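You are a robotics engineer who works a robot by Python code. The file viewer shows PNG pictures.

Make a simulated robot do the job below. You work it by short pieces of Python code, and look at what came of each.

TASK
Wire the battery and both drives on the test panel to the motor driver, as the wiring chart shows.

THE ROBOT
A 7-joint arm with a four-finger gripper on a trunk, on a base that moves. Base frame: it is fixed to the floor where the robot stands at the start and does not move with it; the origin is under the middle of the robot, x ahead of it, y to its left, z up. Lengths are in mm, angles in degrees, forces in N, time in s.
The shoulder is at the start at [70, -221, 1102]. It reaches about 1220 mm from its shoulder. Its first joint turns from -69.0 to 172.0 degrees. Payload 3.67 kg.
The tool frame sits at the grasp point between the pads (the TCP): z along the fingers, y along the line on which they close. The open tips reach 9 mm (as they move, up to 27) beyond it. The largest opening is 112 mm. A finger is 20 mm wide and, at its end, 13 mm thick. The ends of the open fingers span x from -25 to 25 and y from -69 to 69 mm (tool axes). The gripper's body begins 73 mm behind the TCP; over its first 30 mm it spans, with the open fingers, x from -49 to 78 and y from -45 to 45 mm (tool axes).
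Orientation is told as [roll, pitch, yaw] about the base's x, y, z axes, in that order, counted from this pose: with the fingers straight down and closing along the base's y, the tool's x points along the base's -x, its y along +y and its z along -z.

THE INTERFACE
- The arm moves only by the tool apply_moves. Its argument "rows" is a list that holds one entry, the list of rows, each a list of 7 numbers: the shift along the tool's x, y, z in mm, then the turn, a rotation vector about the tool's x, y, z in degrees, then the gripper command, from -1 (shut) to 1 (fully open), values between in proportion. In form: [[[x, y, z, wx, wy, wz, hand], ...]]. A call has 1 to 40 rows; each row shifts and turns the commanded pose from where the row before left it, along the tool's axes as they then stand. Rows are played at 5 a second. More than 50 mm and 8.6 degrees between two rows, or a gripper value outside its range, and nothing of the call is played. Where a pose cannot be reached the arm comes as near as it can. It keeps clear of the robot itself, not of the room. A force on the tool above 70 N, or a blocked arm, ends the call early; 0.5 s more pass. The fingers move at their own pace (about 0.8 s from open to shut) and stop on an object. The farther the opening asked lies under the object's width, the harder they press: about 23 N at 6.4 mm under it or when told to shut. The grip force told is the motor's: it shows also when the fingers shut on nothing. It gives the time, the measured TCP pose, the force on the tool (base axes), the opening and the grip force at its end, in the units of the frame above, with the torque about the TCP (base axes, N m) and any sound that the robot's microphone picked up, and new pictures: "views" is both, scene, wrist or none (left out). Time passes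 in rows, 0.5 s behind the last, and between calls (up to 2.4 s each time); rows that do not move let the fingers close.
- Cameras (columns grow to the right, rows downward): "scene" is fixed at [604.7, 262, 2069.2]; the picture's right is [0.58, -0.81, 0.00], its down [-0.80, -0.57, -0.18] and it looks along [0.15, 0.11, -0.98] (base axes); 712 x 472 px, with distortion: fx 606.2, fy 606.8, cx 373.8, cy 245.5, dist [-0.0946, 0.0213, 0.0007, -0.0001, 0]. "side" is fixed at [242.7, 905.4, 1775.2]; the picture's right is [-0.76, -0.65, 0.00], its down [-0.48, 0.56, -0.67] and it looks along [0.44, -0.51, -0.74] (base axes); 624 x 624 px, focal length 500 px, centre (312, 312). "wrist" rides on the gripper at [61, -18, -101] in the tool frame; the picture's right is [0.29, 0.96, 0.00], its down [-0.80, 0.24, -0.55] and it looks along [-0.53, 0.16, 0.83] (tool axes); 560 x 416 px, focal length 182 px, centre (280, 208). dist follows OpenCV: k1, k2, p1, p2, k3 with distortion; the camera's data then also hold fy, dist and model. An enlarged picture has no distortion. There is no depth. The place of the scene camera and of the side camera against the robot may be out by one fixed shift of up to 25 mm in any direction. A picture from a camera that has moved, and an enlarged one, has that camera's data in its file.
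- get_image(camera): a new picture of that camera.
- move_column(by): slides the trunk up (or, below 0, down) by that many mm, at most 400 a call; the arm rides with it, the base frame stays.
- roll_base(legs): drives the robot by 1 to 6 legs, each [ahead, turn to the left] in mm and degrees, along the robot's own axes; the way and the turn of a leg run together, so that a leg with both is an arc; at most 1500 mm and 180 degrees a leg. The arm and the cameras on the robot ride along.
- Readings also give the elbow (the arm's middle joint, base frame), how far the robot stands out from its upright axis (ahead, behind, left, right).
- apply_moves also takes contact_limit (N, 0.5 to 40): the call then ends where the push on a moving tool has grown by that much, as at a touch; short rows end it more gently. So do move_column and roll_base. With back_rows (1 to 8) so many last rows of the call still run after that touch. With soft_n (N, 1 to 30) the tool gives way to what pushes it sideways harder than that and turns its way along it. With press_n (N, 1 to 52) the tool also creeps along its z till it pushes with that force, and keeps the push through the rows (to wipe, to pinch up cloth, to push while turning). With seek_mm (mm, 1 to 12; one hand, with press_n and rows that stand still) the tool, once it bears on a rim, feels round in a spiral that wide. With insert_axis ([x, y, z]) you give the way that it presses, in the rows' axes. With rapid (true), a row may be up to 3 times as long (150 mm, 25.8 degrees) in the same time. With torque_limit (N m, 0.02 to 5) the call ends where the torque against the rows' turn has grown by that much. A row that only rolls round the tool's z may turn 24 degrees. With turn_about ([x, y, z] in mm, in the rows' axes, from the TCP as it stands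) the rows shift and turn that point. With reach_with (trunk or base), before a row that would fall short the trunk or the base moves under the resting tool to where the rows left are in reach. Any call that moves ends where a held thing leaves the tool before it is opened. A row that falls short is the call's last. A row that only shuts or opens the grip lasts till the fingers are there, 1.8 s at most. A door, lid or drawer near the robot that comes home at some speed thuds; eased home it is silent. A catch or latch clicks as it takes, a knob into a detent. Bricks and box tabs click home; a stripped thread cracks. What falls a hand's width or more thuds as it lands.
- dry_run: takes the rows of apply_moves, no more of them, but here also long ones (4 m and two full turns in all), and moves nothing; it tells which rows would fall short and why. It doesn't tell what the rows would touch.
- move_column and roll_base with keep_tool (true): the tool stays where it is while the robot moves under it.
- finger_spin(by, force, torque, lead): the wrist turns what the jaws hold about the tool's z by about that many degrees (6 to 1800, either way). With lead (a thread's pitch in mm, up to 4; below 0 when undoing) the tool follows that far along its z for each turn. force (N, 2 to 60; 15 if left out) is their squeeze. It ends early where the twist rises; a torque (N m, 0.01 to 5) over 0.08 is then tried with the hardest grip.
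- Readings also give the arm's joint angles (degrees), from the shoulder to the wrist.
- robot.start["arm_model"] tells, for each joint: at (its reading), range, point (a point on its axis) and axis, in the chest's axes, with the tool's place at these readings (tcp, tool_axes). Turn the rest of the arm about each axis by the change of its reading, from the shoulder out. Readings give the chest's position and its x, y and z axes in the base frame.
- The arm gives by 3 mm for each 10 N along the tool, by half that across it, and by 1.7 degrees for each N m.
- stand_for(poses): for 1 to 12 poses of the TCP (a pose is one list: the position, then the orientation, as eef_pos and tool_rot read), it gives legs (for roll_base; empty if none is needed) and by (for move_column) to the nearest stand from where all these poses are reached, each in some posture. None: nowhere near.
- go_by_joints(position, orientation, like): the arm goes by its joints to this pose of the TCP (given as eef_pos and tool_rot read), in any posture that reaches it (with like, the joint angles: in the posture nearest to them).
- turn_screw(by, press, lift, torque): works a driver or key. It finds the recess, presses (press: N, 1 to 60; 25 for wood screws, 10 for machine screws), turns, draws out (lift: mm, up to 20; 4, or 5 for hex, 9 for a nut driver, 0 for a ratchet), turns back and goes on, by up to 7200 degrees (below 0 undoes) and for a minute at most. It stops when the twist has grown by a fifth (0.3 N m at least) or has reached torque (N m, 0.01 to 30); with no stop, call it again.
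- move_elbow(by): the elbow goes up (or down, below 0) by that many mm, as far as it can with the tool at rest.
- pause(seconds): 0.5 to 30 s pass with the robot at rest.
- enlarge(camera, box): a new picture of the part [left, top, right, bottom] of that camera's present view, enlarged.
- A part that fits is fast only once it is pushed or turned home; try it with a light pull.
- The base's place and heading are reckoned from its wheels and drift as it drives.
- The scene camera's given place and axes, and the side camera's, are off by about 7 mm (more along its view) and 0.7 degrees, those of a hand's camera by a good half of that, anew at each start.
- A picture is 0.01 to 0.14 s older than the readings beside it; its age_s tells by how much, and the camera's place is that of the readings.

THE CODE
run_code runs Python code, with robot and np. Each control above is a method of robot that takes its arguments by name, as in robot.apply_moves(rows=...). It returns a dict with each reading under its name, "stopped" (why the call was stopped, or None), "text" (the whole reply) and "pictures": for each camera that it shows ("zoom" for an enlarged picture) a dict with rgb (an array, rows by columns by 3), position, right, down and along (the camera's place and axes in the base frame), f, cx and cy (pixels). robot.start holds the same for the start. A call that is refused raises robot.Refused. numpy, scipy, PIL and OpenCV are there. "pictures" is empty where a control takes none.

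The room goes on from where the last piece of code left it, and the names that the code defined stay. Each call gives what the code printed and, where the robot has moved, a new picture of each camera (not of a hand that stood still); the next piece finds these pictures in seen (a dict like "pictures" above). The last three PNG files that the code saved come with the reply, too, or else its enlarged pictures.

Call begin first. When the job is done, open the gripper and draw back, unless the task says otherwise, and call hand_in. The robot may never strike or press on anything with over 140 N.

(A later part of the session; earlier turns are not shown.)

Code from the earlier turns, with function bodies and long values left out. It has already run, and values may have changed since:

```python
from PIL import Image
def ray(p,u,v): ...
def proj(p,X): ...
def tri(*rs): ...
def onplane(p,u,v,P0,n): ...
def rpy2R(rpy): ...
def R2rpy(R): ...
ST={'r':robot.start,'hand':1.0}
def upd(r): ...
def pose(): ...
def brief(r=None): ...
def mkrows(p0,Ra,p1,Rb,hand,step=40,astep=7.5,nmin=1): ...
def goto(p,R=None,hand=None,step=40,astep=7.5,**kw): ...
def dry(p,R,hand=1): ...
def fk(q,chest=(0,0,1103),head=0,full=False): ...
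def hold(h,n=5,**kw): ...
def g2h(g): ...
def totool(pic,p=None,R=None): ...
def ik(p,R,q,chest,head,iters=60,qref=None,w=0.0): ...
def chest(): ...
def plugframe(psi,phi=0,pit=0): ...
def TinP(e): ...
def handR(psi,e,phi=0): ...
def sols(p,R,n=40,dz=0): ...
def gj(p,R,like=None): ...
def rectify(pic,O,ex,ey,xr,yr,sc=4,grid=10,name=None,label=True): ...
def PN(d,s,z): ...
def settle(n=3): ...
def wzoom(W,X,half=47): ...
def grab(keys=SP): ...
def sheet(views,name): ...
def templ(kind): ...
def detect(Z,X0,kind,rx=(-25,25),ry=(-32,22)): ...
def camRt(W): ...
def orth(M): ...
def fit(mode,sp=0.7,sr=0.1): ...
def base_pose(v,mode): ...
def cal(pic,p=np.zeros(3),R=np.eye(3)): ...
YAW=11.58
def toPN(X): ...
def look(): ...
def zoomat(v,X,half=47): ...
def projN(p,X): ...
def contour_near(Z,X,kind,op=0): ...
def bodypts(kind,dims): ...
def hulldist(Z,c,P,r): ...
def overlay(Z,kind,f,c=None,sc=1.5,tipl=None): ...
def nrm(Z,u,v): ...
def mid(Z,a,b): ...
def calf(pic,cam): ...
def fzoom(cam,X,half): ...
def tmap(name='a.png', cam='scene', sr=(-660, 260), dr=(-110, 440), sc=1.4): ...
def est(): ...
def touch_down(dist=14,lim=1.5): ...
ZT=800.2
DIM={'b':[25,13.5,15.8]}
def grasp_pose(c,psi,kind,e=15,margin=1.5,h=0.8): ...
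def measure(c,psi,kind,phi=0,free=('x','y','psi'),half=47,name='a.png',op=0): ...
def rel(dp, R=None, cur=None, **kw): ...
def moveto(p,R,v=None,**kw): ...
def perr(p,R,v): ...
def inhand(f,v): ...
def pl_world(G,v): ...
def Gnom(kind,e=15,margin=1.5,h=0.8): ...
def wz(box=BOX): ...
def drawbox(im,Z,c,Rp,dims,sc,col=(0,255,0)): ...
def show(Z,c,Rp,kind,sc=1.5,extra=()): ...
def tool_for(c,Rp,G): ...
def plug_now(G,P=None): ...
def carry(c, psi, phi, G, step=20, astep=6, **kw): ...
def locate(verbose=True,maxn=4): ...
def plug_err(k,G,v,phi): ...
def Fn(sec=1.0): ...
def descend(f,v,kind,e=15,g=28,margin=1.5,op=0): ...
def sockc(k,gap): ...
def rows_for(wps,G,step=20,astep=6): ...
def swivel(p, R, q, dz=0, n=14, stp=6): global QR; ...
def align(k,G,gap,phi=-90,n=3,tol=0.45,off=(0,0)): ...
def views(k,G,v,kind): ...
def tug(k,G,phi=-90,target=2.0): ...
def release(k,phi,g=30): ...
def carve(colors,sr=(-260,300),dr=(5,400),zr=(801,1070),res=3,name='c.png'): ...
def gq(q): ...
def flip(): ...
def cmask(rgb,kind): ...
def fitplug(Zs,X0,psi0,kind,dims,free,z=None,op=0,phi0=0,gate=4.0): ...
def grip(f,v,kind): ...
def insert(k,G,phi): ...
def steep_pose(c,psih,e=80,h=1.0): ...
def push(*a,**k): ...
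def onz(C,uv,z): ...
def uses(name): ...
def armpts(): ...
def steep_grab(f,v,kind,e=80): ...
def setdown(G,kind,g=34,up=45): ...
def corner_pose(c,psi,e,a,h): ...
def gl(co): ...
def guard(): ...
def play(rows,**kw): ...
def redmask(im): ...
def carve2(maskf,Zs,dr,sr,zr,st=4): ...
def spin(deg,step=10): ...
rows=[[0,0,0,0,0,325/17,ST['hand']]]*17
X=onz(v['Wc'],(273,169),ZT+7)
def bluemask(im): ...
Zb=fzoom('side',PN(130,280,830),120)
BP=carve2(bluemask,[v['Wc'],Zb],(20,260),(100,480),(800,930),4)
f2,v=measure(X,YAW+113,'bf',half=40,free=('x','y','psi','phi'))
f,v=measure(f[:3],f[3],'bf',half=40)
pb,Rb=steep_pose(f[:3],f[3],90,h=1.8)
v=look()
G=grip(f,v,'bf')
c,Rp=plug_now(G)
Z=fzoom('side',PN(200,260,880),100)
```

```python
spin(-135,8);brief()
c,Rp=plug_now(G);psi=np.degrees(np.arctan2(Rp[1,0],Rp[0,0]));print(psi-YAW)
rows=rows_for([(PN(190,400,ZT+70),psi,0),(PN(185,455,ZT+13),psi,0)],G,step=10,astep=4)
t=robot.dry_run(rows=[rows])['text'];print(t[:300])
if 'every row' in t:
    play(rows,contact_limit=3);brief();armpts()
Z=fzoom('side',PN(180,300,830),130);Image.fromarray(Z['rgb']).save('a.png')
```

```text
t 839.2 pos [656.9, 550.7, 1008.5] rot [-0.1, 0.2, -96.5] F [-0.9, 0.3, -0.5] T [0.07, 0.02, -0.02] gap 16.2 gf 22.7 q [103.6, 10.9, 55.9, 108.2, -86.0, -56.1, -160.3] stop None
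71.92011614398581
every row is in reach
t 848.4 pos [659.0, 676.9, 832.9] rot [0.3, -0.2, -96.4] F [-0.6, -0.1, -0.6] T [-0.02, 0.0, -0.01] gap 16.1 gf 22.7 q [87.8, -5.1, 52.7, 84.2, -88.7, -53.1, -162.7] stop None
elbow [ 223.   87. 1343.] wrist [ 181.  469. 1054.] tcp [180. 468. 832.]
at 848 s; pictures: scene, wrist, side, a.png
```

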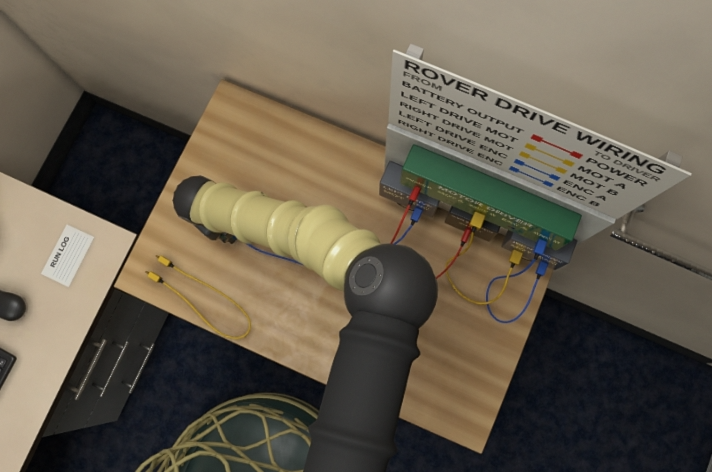

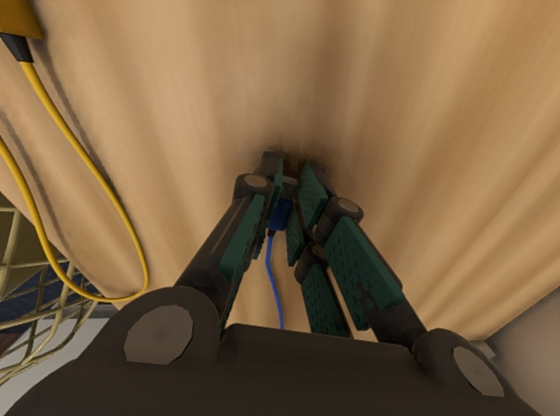

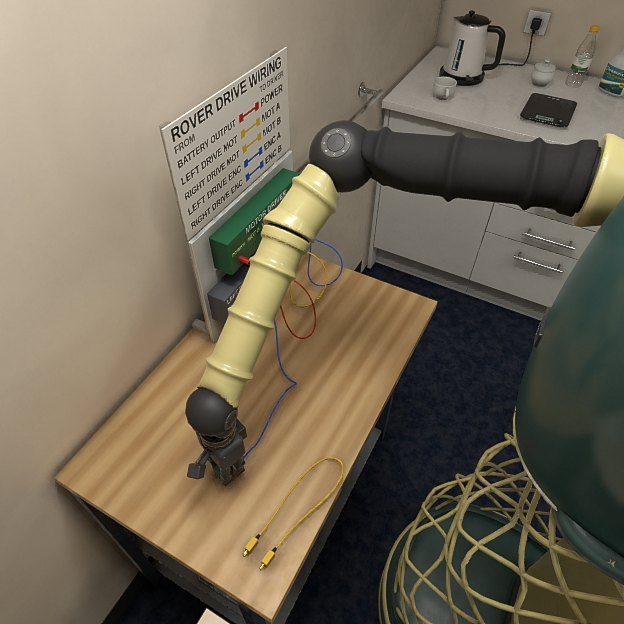

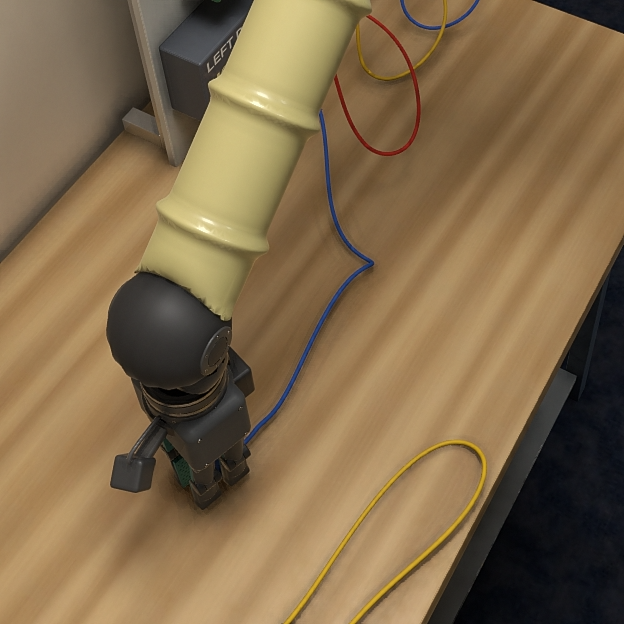

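```python
CB=setdown(G,'bf',g=40,up=90);brief()
rows=[[0,0,0,0,0,335/17,ST['hand']]]*17
t=robot.dry_run(rows=[rows])['text'];print(t[:200])
play(rows);brief();armpts()
Image.fromarray(robot.enlarge(camera='wrist',box=[180,130,420,340])['pictures']['zoom']['rgb']).save('b.png')
```

```text
set at [183.87 452.86 808.17]
t 852.8 pos [660.5, 673.8, 919.4] rot [0.3, -0.3, -96.4] F [0.0, -0.8, 0.3] T [0.02, -0.02, -0.02] gap 40.3 gf 0.0 q [93.6, -3.1, 56.0, 89.5, -85.5, -56.2, -162.2] stop None
every row is in reach
t 856.6 pos [660.1, 673.7, 919.9] rot [0.1, -0.2, -71.6] F [-0.6, 0.1, -0.1] T [0.07, -0.02, 0.03] gap 40.3 gf 0.1 q [111.5, -20.9, 32.3, 89.6, -48.6, -31.6, 157.7] stop None
elbow [ 279.  215. 1539.] wrist [ 179.  468. 1142.] tcp [178. 467. 920.]
at 857 s; pictures: scene, wrist, side, b.png
```

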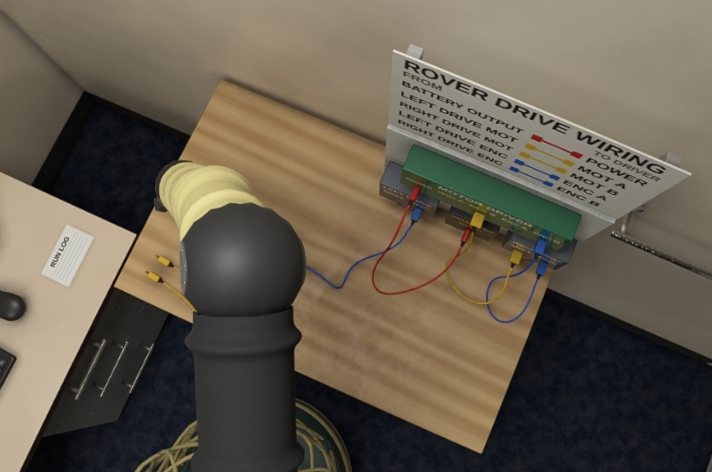

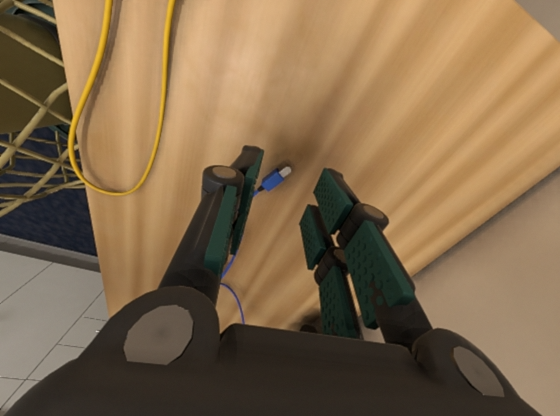

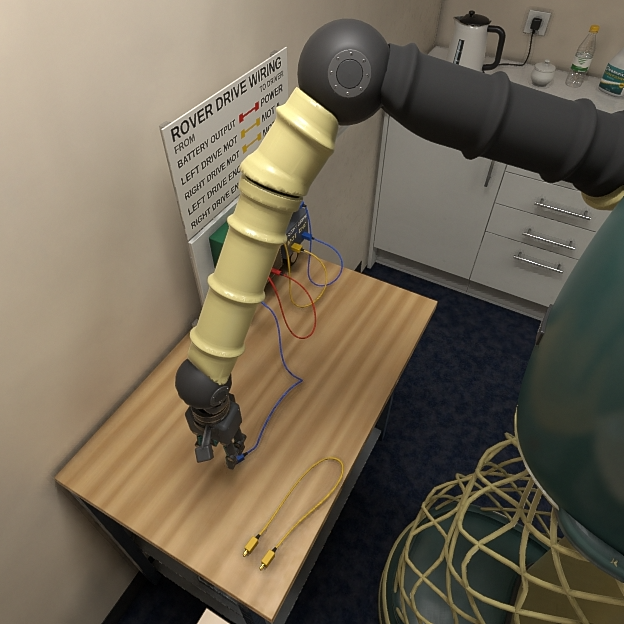

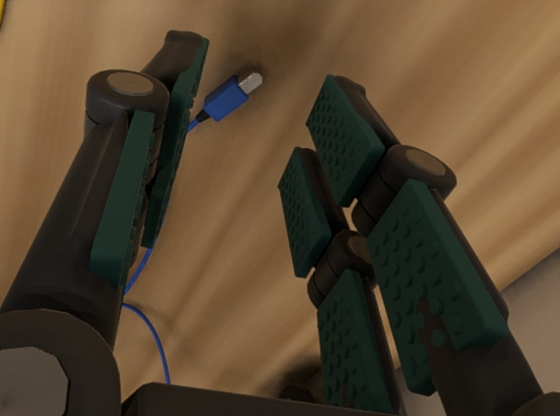

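```python
v=look()
X=onz(v['Wc'],(273,181),ZT+7);print(toPN(X));X[2]=806.6
X2=onz(v['Wc'],(288,169),ZT+7);print(np.degrees(np.arctan2(*(X2-X)[[1,0]]))-YAW)
pb,Rb=grasp_pose(X,YAW+57,'bf')
for s_ in sols(pb,Rb,30,0)[:8]:print(s_[0].round(),s_[1].round(),toPN(s_[2]).round())
```

```text
[176.05 431.58 807.2 ]
64.00642472316213
44.0 [ 51.  28.  76. 100. -51.  27. 108.] [ 370. -198. 1089.]
44.0 [ 49.  28.  79. 100. -50.  26. 105.] [ 381. -201. 1078.]
41.0 [ 28.  27. 106. 100. -17.  13.  54.] [ 501. -195.  977.]
39.0 [ 27.  27. 108. 100. -10.  13.  46.] [ 513. -191.  969.]
36.0 [ 76.  14.  42. 100. 128. -50. -44.] [ 249.  -90. 1240.]
28.0 [ 42.  29.  88. 100. 136. -20. -87.] [ 424. -207. 1039.]
19.0 [ 12.  20. 128. 100.  38.  17. -17.] [ 611. -135.  909.]
16.0 [ 10.  18. 131. 100.  42.  19. -23.] [ 625. -124.  902.]
at 857 s; pictures: scene, wrist, side
```

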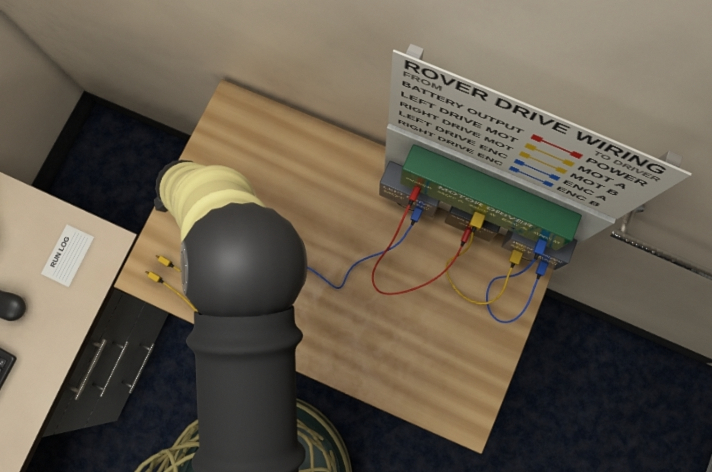

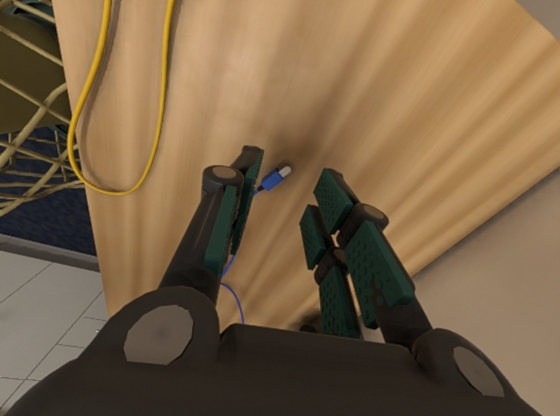

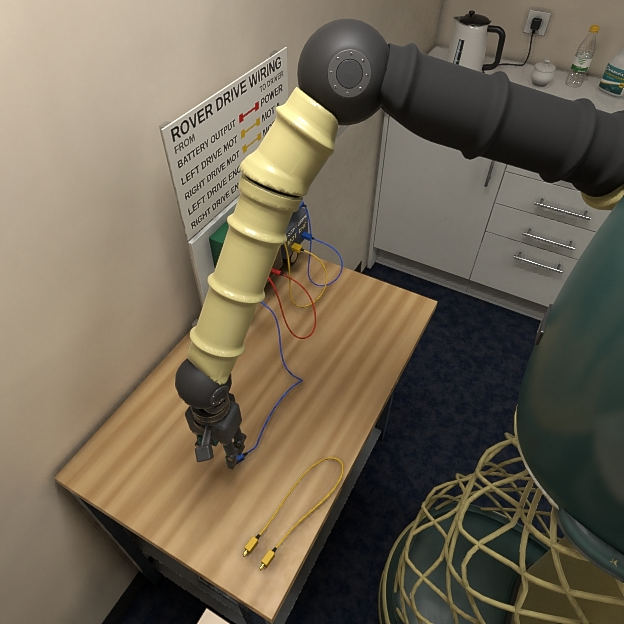

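```python
pb,Rb=grasp_pose(X,YAW+62,'bf',e=35);pb=pb+[0,0,110]
ch,hd=chest();qa=np.array(ST['r']['joint angles'])
qb,er=ik(pb,Rb,np.array([65.,30,70,105,-20,20,80]),ch,hd,80);print(qb,er)
for t_ in np.linspace(0,1,9):
    pf,Rf,pts,axs=fk(qa+(qb-qa)*t_,ch,hd,True);print(toPN(pf).round(),toPN(pts[5]).round(),toPN(pts[3]).round())
```

```text
[ 80.79  24.62  60.67 113.53   2.49  30.56  82.37] 0.006921813234072098
[179. 466. 919.] [ 179.  468. 1141.] [ 278.  215. 1538.]
[218. 489. 909.] [ 191.  443. 1124.] [ 254.  168. 1514.]
[243. 510. 912.] [ 204.  419. 1110.] [ 235.  120. 1486.]
[254. 523. 923.] [ 216.  394. 1099.] [ 222.   70. 1455.]
[252. 526. 937.] [ 228.  368. 1090.] [ 217.   20. 1423.]
[240. 517. 949.] [ 240.  341. 1084.] [ 217.  -30. 1390.]
[221. 494. 955.] [ 251.  313. 1079.] [ 225.  -80. 1357.]
[202. 458. 955.] [ 262.  282. 1076.] [ 240. -129. 1326.]
[188. 410. 947.] [ 273.  249. 1074.] [ 261. -177. 1297.]
at 857 s; pictures: none, as the robot has not moved
```

```python
guard();r=gj(pb,Rb,qb);brief();armpts()
pb,Rb=grasp_pose(X,YAW+62,'bf',e=25);pb=pb+[0,0,45]
goto(pb,Rb,step=12,astep=3,hand=g2h(34),contact_limit=5);brief();armpts()
v=look();Z=zoomat(v,X,47);Image.fromarray(show(Z,X,plugframe(YAW+62),'bf')).save('a.png')
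```

```text
t 860.8 pos [661.6, 616.9, 945.7] rot [0.1, 54.9, -106.3] F [0.5, 0.0, 0.2] T [-0.01, -0.01, 0.0] gap 40.3 gf 0.0 q [80.9, 24.4, 60.3, 113.4, 2.2, 30.4, 82.7] stop None
elbow [ 261. -175. 1299.] wrist [ 274.  250. 1073.] tcp [190. 410. 945.]
t 864.0 pos [664.4, 618.3, 879.5] rot [0.3, 65.2, -106.5] F [0.3, -0.3, -0.4] T [0.01, 0.01, 0.01] gap 34.1 gf 0.1 q [61.8, 28.6, 72.0, 106.3, -19.9, 24.5, 85.2] stop None
elbow [ 327. -208. 1161.] wrist [281. 233. 973.] tcp [186. 410. 880.]
at 864 s; pictures: scene, wrist, side, a.png
```

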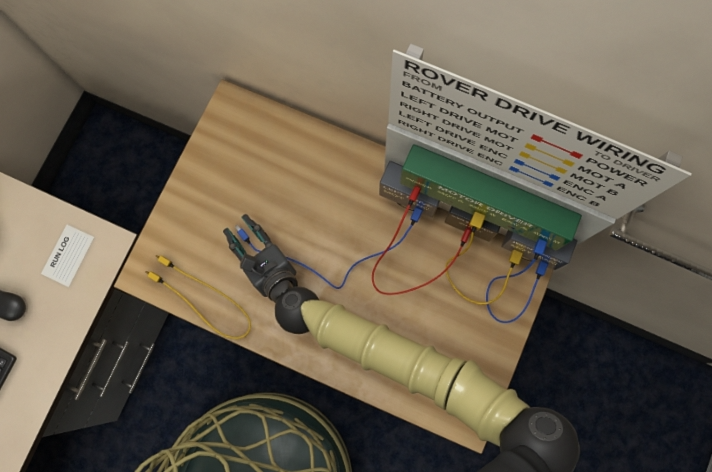

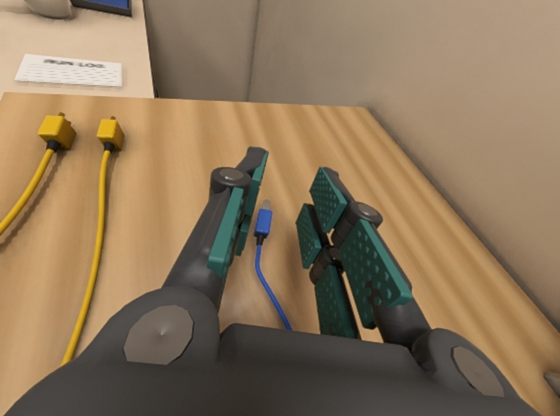

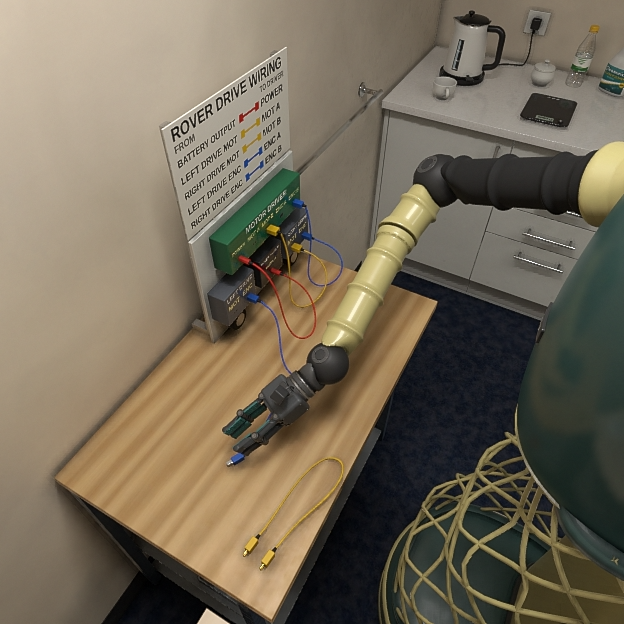

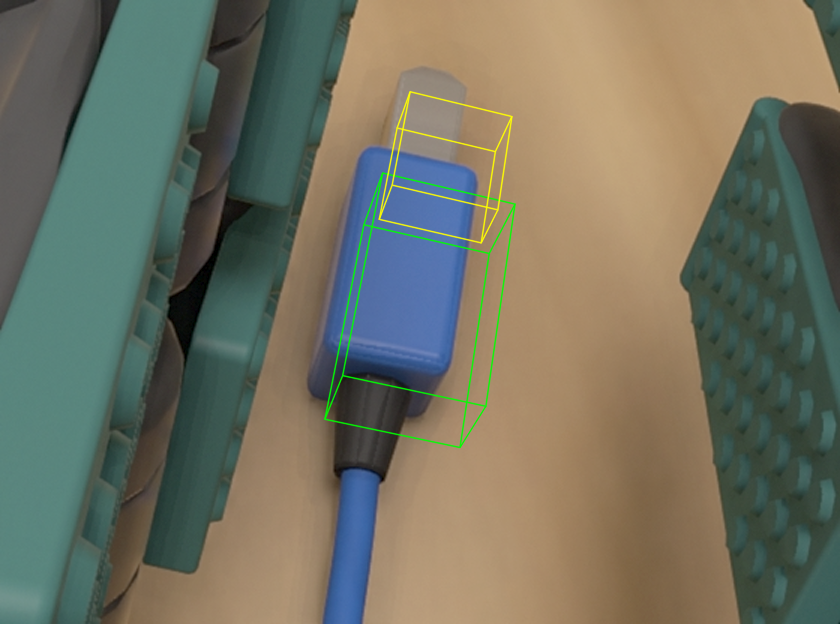

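```python
X[2]=ZT+DIM['b'][2]/2
c0=X+plugframe(YAW+62)@np.array([2,3,0])
f,v=measure(c0,YAW+60,'b',half=40);print(toPN(f[:3]),f[3]-YAW)
pb,Rb=steep_pose(f[:3],f[3],65,h=30)
pa,Ra=pose();rows=mkrows(pa,Ra,pb,Rb,g2h(30),8,4)
t=robot.dry_run(rows=[rows])['text'];print(t[:200])
play(rows,contact_limit=5);brief();armpts()
f,v=measure(f[:3],f[3],'b',half=40);print(toPN(f[:3]),f[3]-YAW)
```

```text
plug [666.53 644.17 807.95  74.79   0.     0.  ] err 0.14
[177.99 435.33 807.95] 63.210670207617085
every row is in reach
t 867.7 pos [665.2, 646.5, 865.1] rot [0.0, 25.1, -105.2] F [-0.7, -0.2, -0.8] T [-0.01, 0.0, 0.02] gap 30.0 gf 0.2 q [100.8, -5.3, 35.6, 99.9, 47.0, 18.5, 77.0] stop None
elbow [ 225.   79. 1463.] wrist [ 220.  352. 1067.] tcp [178. 436. 866.]
plug [666.64 643.66 807.95  74.01   0.     0.  ] err 0.06
[177.99 434.81 807.95] 62.42652066776135
at 868 s; pictures: scene, wrist, side, a.png
```

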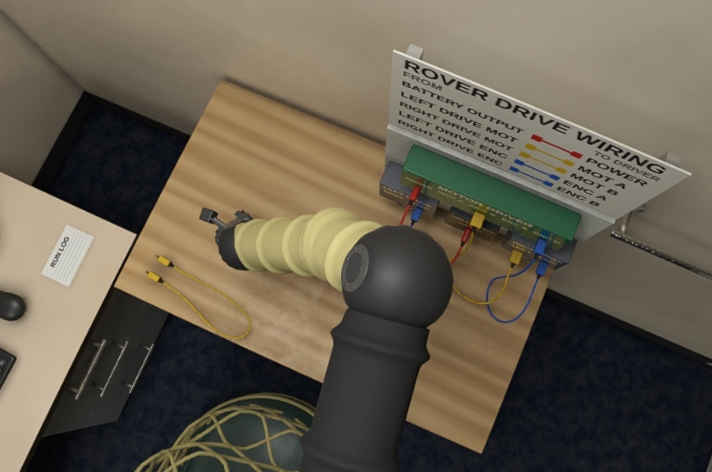

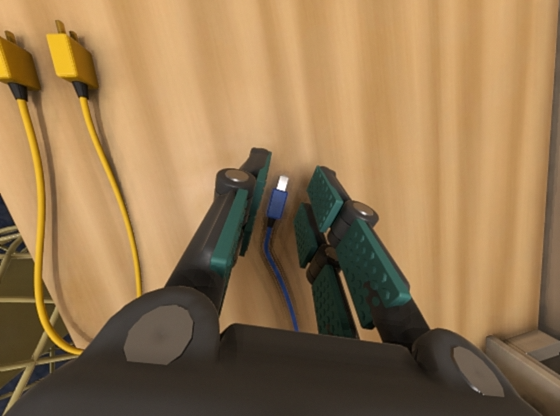

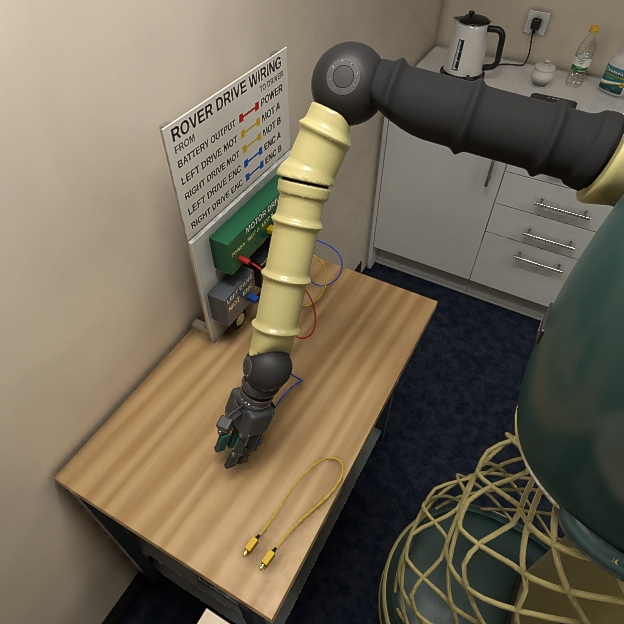

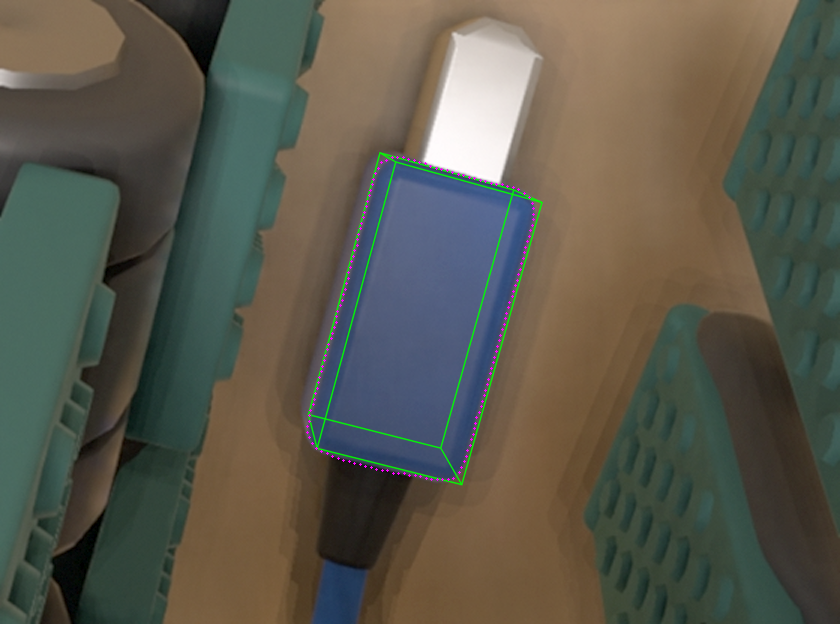

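```python
pb,Rb=steep_pose(f[:3],f[3],86,h=14)
moveto(pb,Rb,v,step=6,astep=3,hand=g2h(24),contact_limit=4)
f,v=measure(f[:3],f[3],'b',half=40)
pb,Rb=steep_pose(f[:3],f[3],86,h=9.7)
moveto(pb,Rb,v,step=2,nmin=2,contact_limit=3)
v=look();print(perr(pb,Rb,v))
G=grip(f,v,'b')
rel([0,0,10],step=4)
c,Rp=plug_now(G);psi=np.degrees(np.arctan2(Rp[1,0],Rp[0,0]))
cc=c.copy();cc[2]=ZT+20
rows=rows_for([(cc,psi,-48)],G,step=5,astep=4)
t=robot.dry_run(rows=[rows])['text'];print(t[:200])
play(rows,contact_limit=3);brief();armpts()
Image.fromarray(robot.enlarge(camera='wrist',box=[220,150,350,260])['pictures']['zoom']['rgb']).save('a.png')
Z=fzoom('side',c,40);Image.fromarray(Z['rgb']).save('b.png')
```

```text
plug [666.04 644.19 807.95  73.78   0.     0.  ] err 0.21
(array([-1.06,  0.06, -0.64]), array([-0.  ,  0.01,  0.2 ]))
t 874.9 pos [671.5, 657.3, 838.1] rot [0.0, 4.0, -106.4] F [0.0, -0.3, 0.4] T [0.01, 0.02, -0.03] gap 14.0 gf 22.8 q [95.7, -7.6, 42.8, 88.1, 97.6, 39.1, 28.3] stop None
every row is in reach
t 879.0 pos [646.8, 663.4, 840.7] rot [47.9, 2.9, -103.5] F [-0.6, -0.1, -0.4] T [-0.02, 0.03, -0.02] gap 14.0 gf 23.1 q [93.8, -22.7, 39.4, 92.9, 59.7, 78.2, 67.5] stop None
elbow [ 264.  235. 1368.] wrist [344. 522. 989.] tcp [192. 459. 841.]
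at 879 s; pictures: scene, wrist, side, a.png, b.png
```

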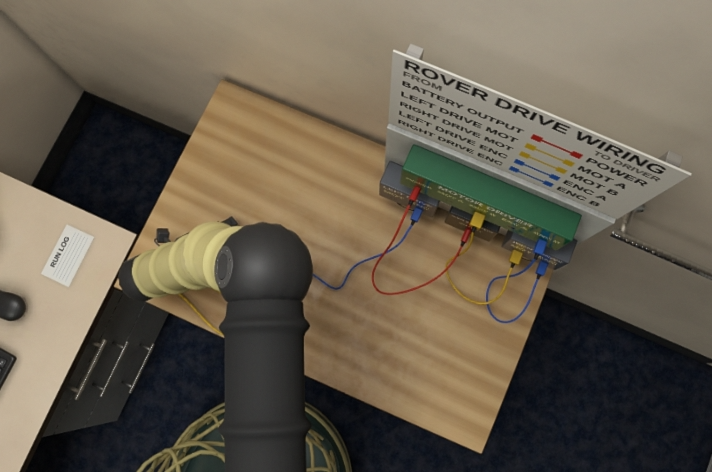

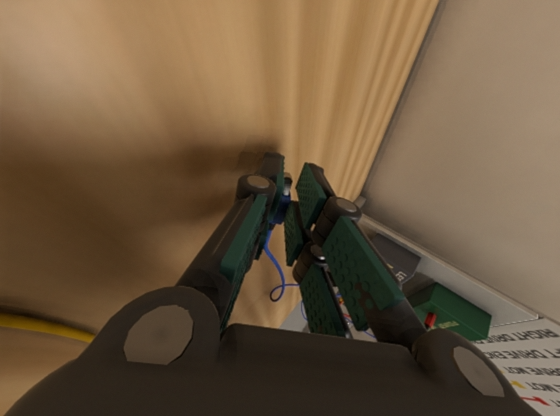

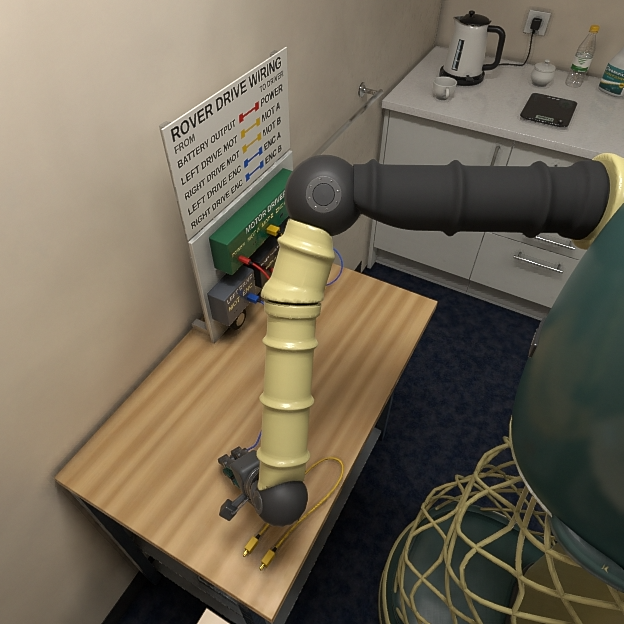

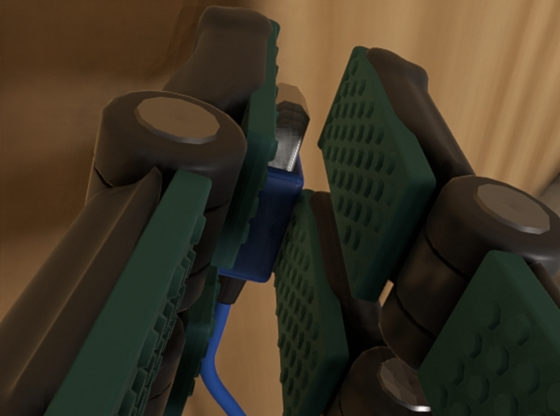

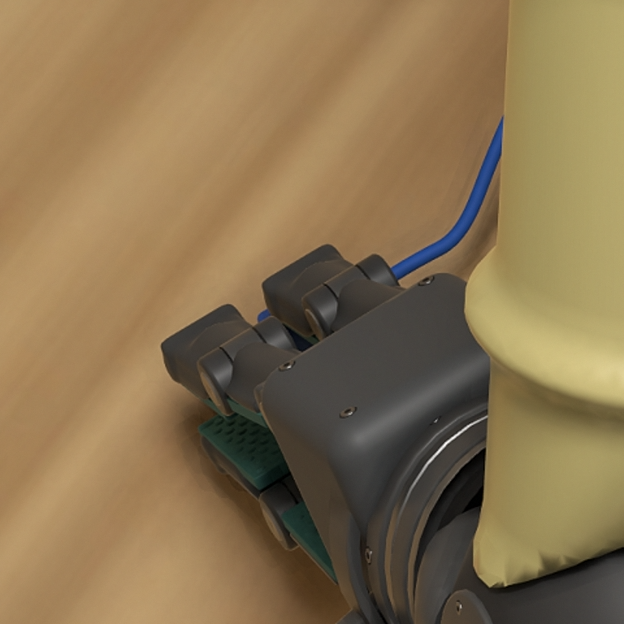

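```python
ST['okstop']=True; rel([0,0,-9.5],step=0.8,contact_limit=2); ST['okstop']=False
c,Rp=plug_now(G);print(toPN(c));brief()
left=plugframe(psi)[:,1]
rel([0,0,2.5],nmin=1)
hold(g2h(20),3);brief()
Image.fromarray(robot.enlarge(camera='wrist',box=[220,150,350,260])['pictures']['zoom']['rgb']).save('a.png')
rel(left*20+[0,0,1],step=3,contact_limit=3)
rel([0,0,25],step=8)
Image.fromarray(robot.enlarge(camera='wrist',box=[220,150,350,260])['pictures']['zoom']['rgb']).save('b.png')
Z=fzoom('side',c,40);Image.fromarray(Z['rgb']).save('c.png')
```

```text
[177.37 435.05 809.91]
t 881.6 pos [649.5, 663.2, 830.7] rot [48.1, 2.9, -103.7] F [-0.1, 0.3, -0.4] T [0.03, 0.04, -0.03] gap 14.0 gf 22.5 q [84.5, -14.5, 48.4, 92.1, 48.9, 88.2, 60.2] stop None
t 883.2 pos [648.7, 664.9, 834.8] rot [48.1, 2.9, -103.7] F [0.1, 0.1, -0.4] T [-0.02, -0.01, 0.01] gap 20.0 gf 0.0 q [84.7, -14.5, 48.6, 92.2, 49.1, 88.3, 60.1] stop None
at 886 s; pictures: scene, wrist, side, a.png, b.png, c.png
```

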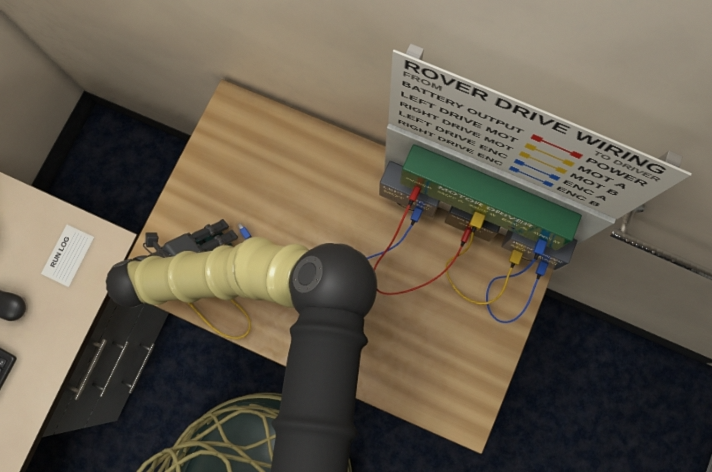

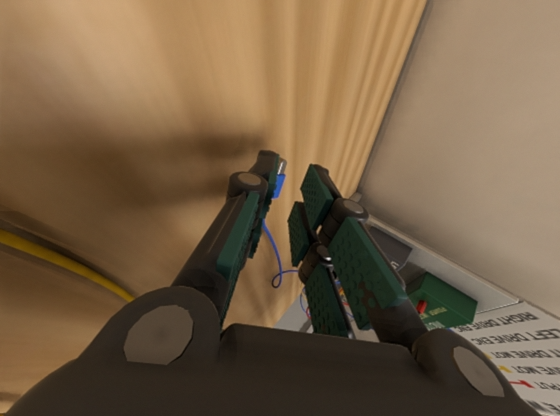

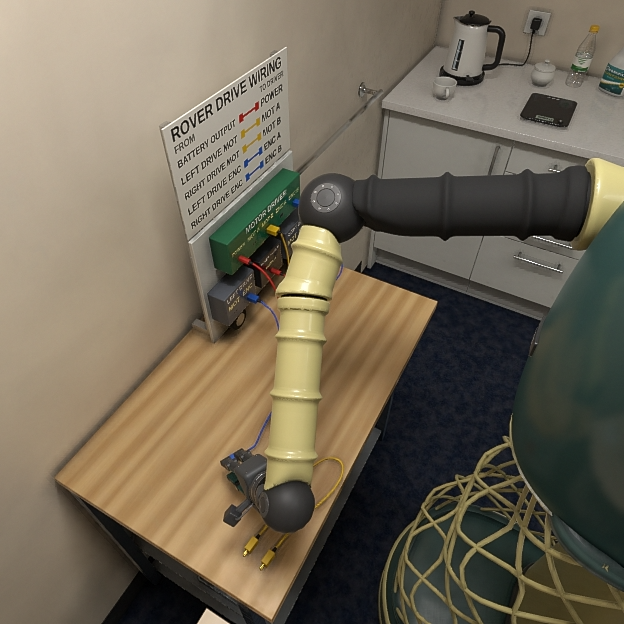

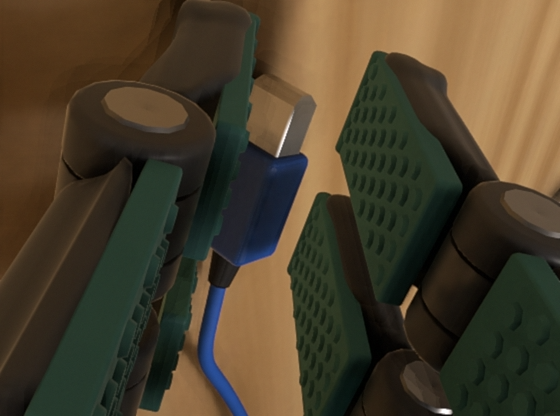

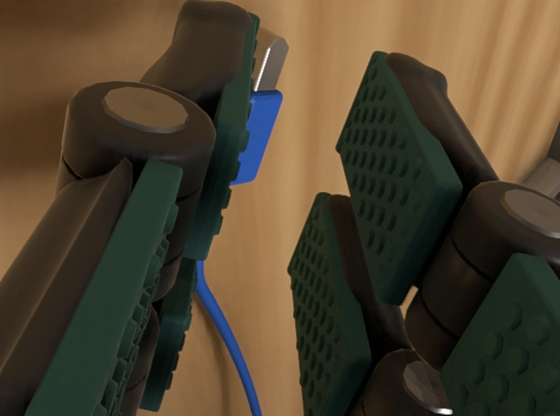

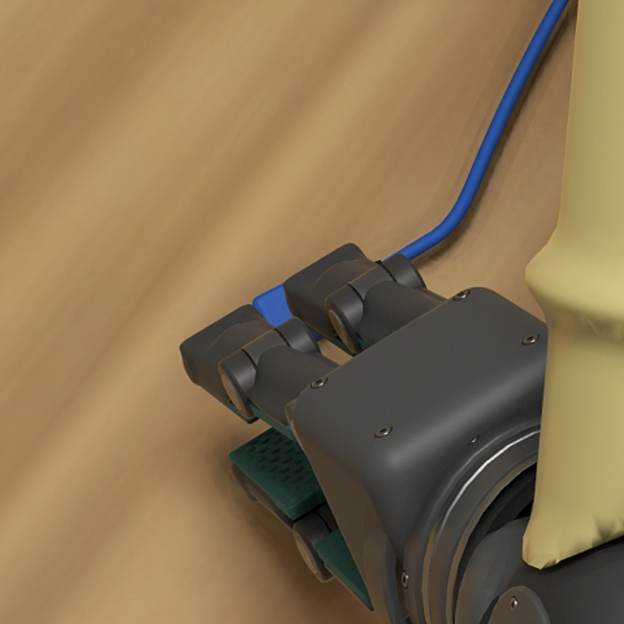

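```python
pb,Rb=steep_pose(c,psi,75,h=35)
goto(pb,Rb,step=8,astep=5,hand=g2h(32),contact_limit=5);brief()
v=look();X=c.copy();X[2]=808;Z=zoomat(v,X,47);Image.fromarray(show(Z,X,plugframe(psi),'b')).save('a.png')
```

```text
t 888.7 pos [670.4, 651.6, 869.5] rot [0.0, 15.1, -106.3] F [-0.8, -0.5, 0.5] T [0.03, 0.01, 0.03] gap 31.7 gf 0.1 q [81.3, 10.4, 67.4, 97.5, 68.5, 54.5, 33.2] stop None
at 889 s; pictures: scene, wrist, side, a.png
```

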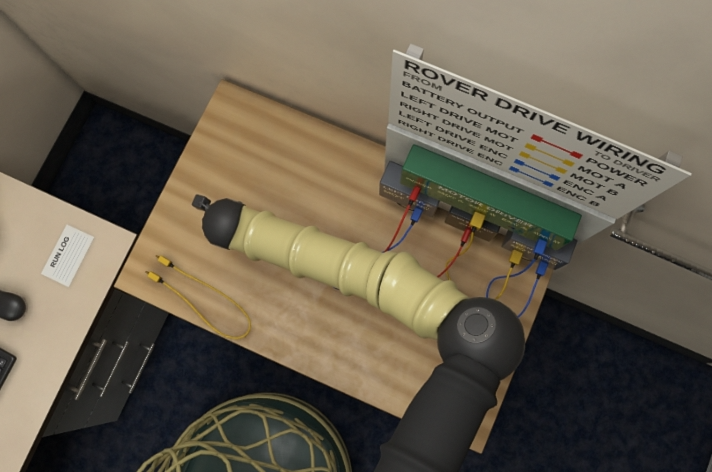

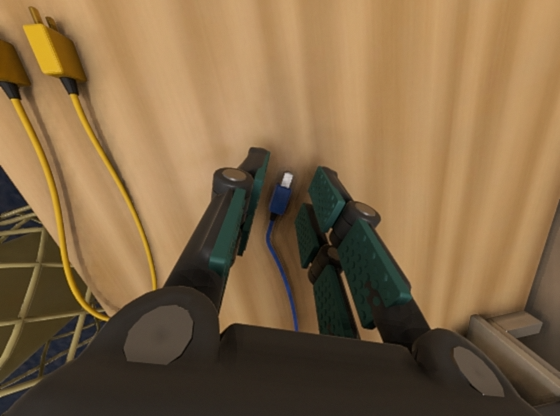

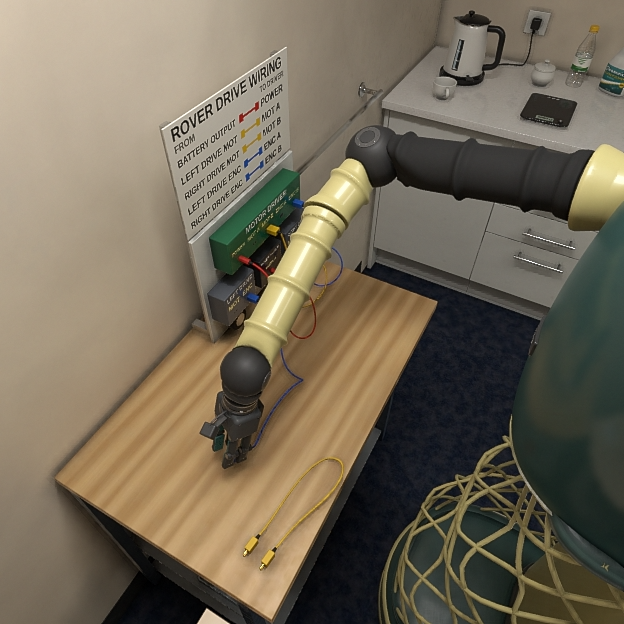

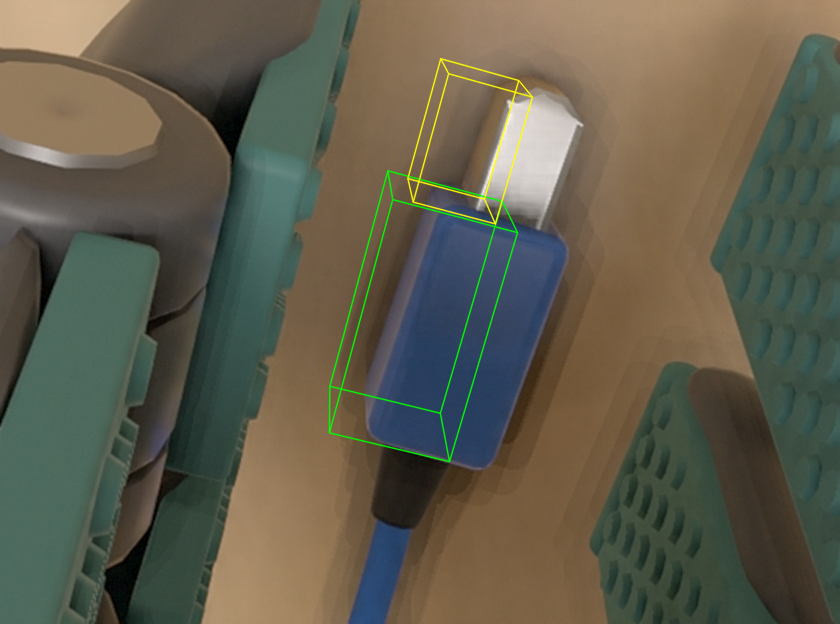

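```python
c0=X+plugframe(psi)@np.array([-1,-6,0])
f,v=measure(c0,psi-5,'b',half=40);print(toPN(f[:3]),f[3]-YAW)
pb,Rb=steep_pose(f[:3],f[3],90,h=12)
moveto(pb,Rb,v,step=6,astep=3,hand=g2h(30),contact_limit=4)
f,v=measure(f[:3],f[3],'b',half=40)
pb,Rb=steep_pose(f[:3],f[3],90,h=2.5)
moveto(pb,Rb,v,step=2.5,contact_limit=3)
v=look();print(perr(pb,Rb,v))
G=grip(f,v,'b')
rel([0,0,20],step=5)
c,Rp=plug_now(G)
rel(PN(205,330,ZT+185)-c,step=20);brief()
print(ST['r']["joints allow a turn about the tool's z of"])
spin(105,8);brief()
Z=fzoom('side',PN(200,280,880),100);Image.fromarray(Z['rgb']).save('b.png')
```

```text
plug [672.02 642.15 808.    70.72   0.     0.  ] err 0.31
[173.02 432.24 808.  ] 59.13539875247797
plug [672.11 642.77 808.    70.16   0.     0.  ] err 0.20
(array([1.04, 0.66, 0.18]), array([ 0.18,  0.02, -0.05]))
t 895.6 pos [676.9, 656.5, 828.7] rot [0.1, -0.3, -109.8] F [-0.8, 0.2, 0.9] T [-0.02, 0.02, -0.04] gap 13.8 gf 22.6 q [79.9, 3.0, 65.5, 85.7, 81.0, 64.8, 27.9] stop None
t 899.3 pos [666.3, 548.5, 1006.0] rot [0.1, -0.2, -109.8] F [-0.2, 0.0, 0.2] T [-0.02, 0.0, -0.03] gap 13.8 gf 22.8 q [93.7, 17.3, 70.0, 108.3, 87.5, 71.1, 31.7] stop None
[140.0, -200.0]
t 902.5 pos [673.7, 529.0, 1005.8] rot [0.1, -0.3, 145.4] F [-0.7, -0.2, -0.2] T [-0.01, -0.03, -0.04] gap 14.2 gf 22.8 q [94.1, 19.5, 69.3, 109.2, 87.6, 70.4, 135.2] stop None
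at 903 s; pictures: scene, wrist, side, a.png, b.png
```

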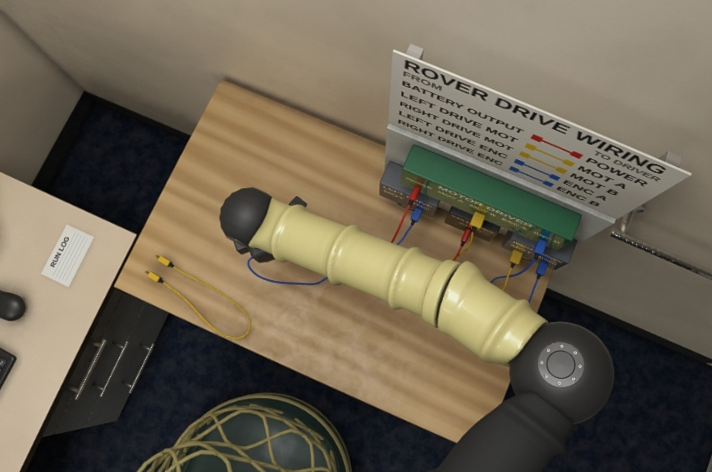

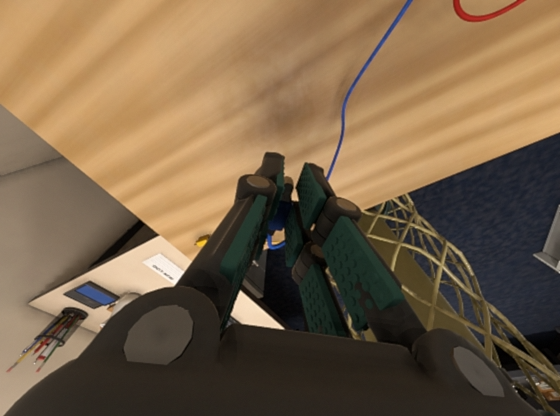

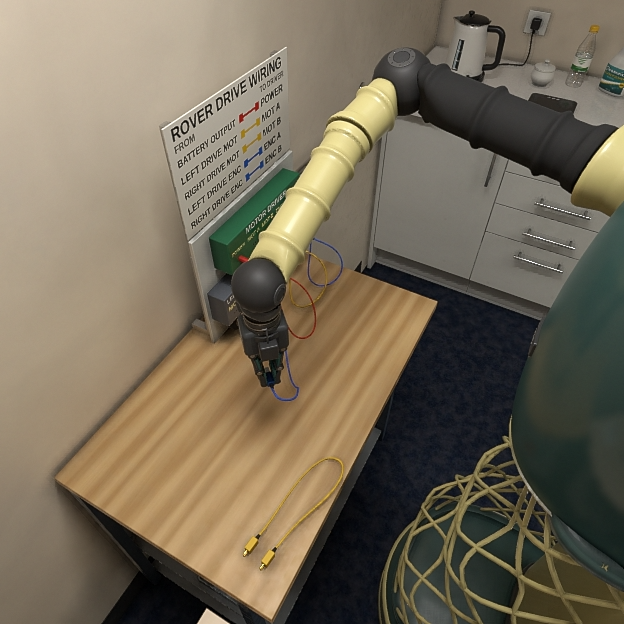

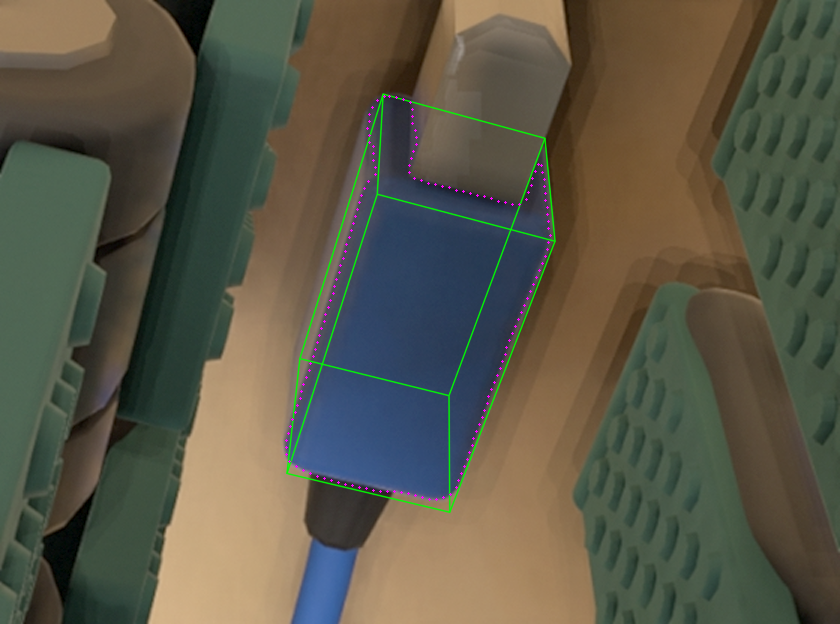

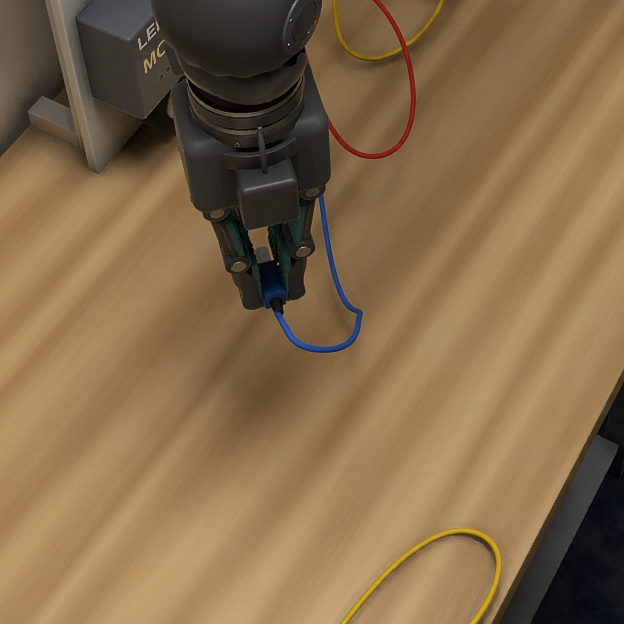

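```python
spin(25,8)
c,Rp=plug_now(G)
rows=mkrows(pose()[0],pose()[1],pose()[0]+PN(200,330,1120)-c,pose()[1],-1,10,5)
t=robot.dry_run(rows=[rows])['text'];print(t[:300])
if 'every row' in t: play(rows,contact_limit=3)
brief();armpts()
Z=fzoom('side',PN(200,280,980),100);Image.fromarray(Z['rgb']).save('b.png')
```

```text
every row is in reach
t 909.7 pos [670.4, 525.4, 1141.7] rot [0.1, 0.2, 120.2] F [0.6, -0.4, 0.1] T [-0.01, -0.01, 0.0] gap 14.0 gf 23.5 q [100.4, 22.1, 78.5, 112.2, 96.2, 79.6, 159.3] stop None
elbow [ 250. -151. 1447.] wrist [ 198.  320. 1363.] tcp [ 198.  319. 1141.]
at 910 s; pictures: scene, wrist, side, b.png
```

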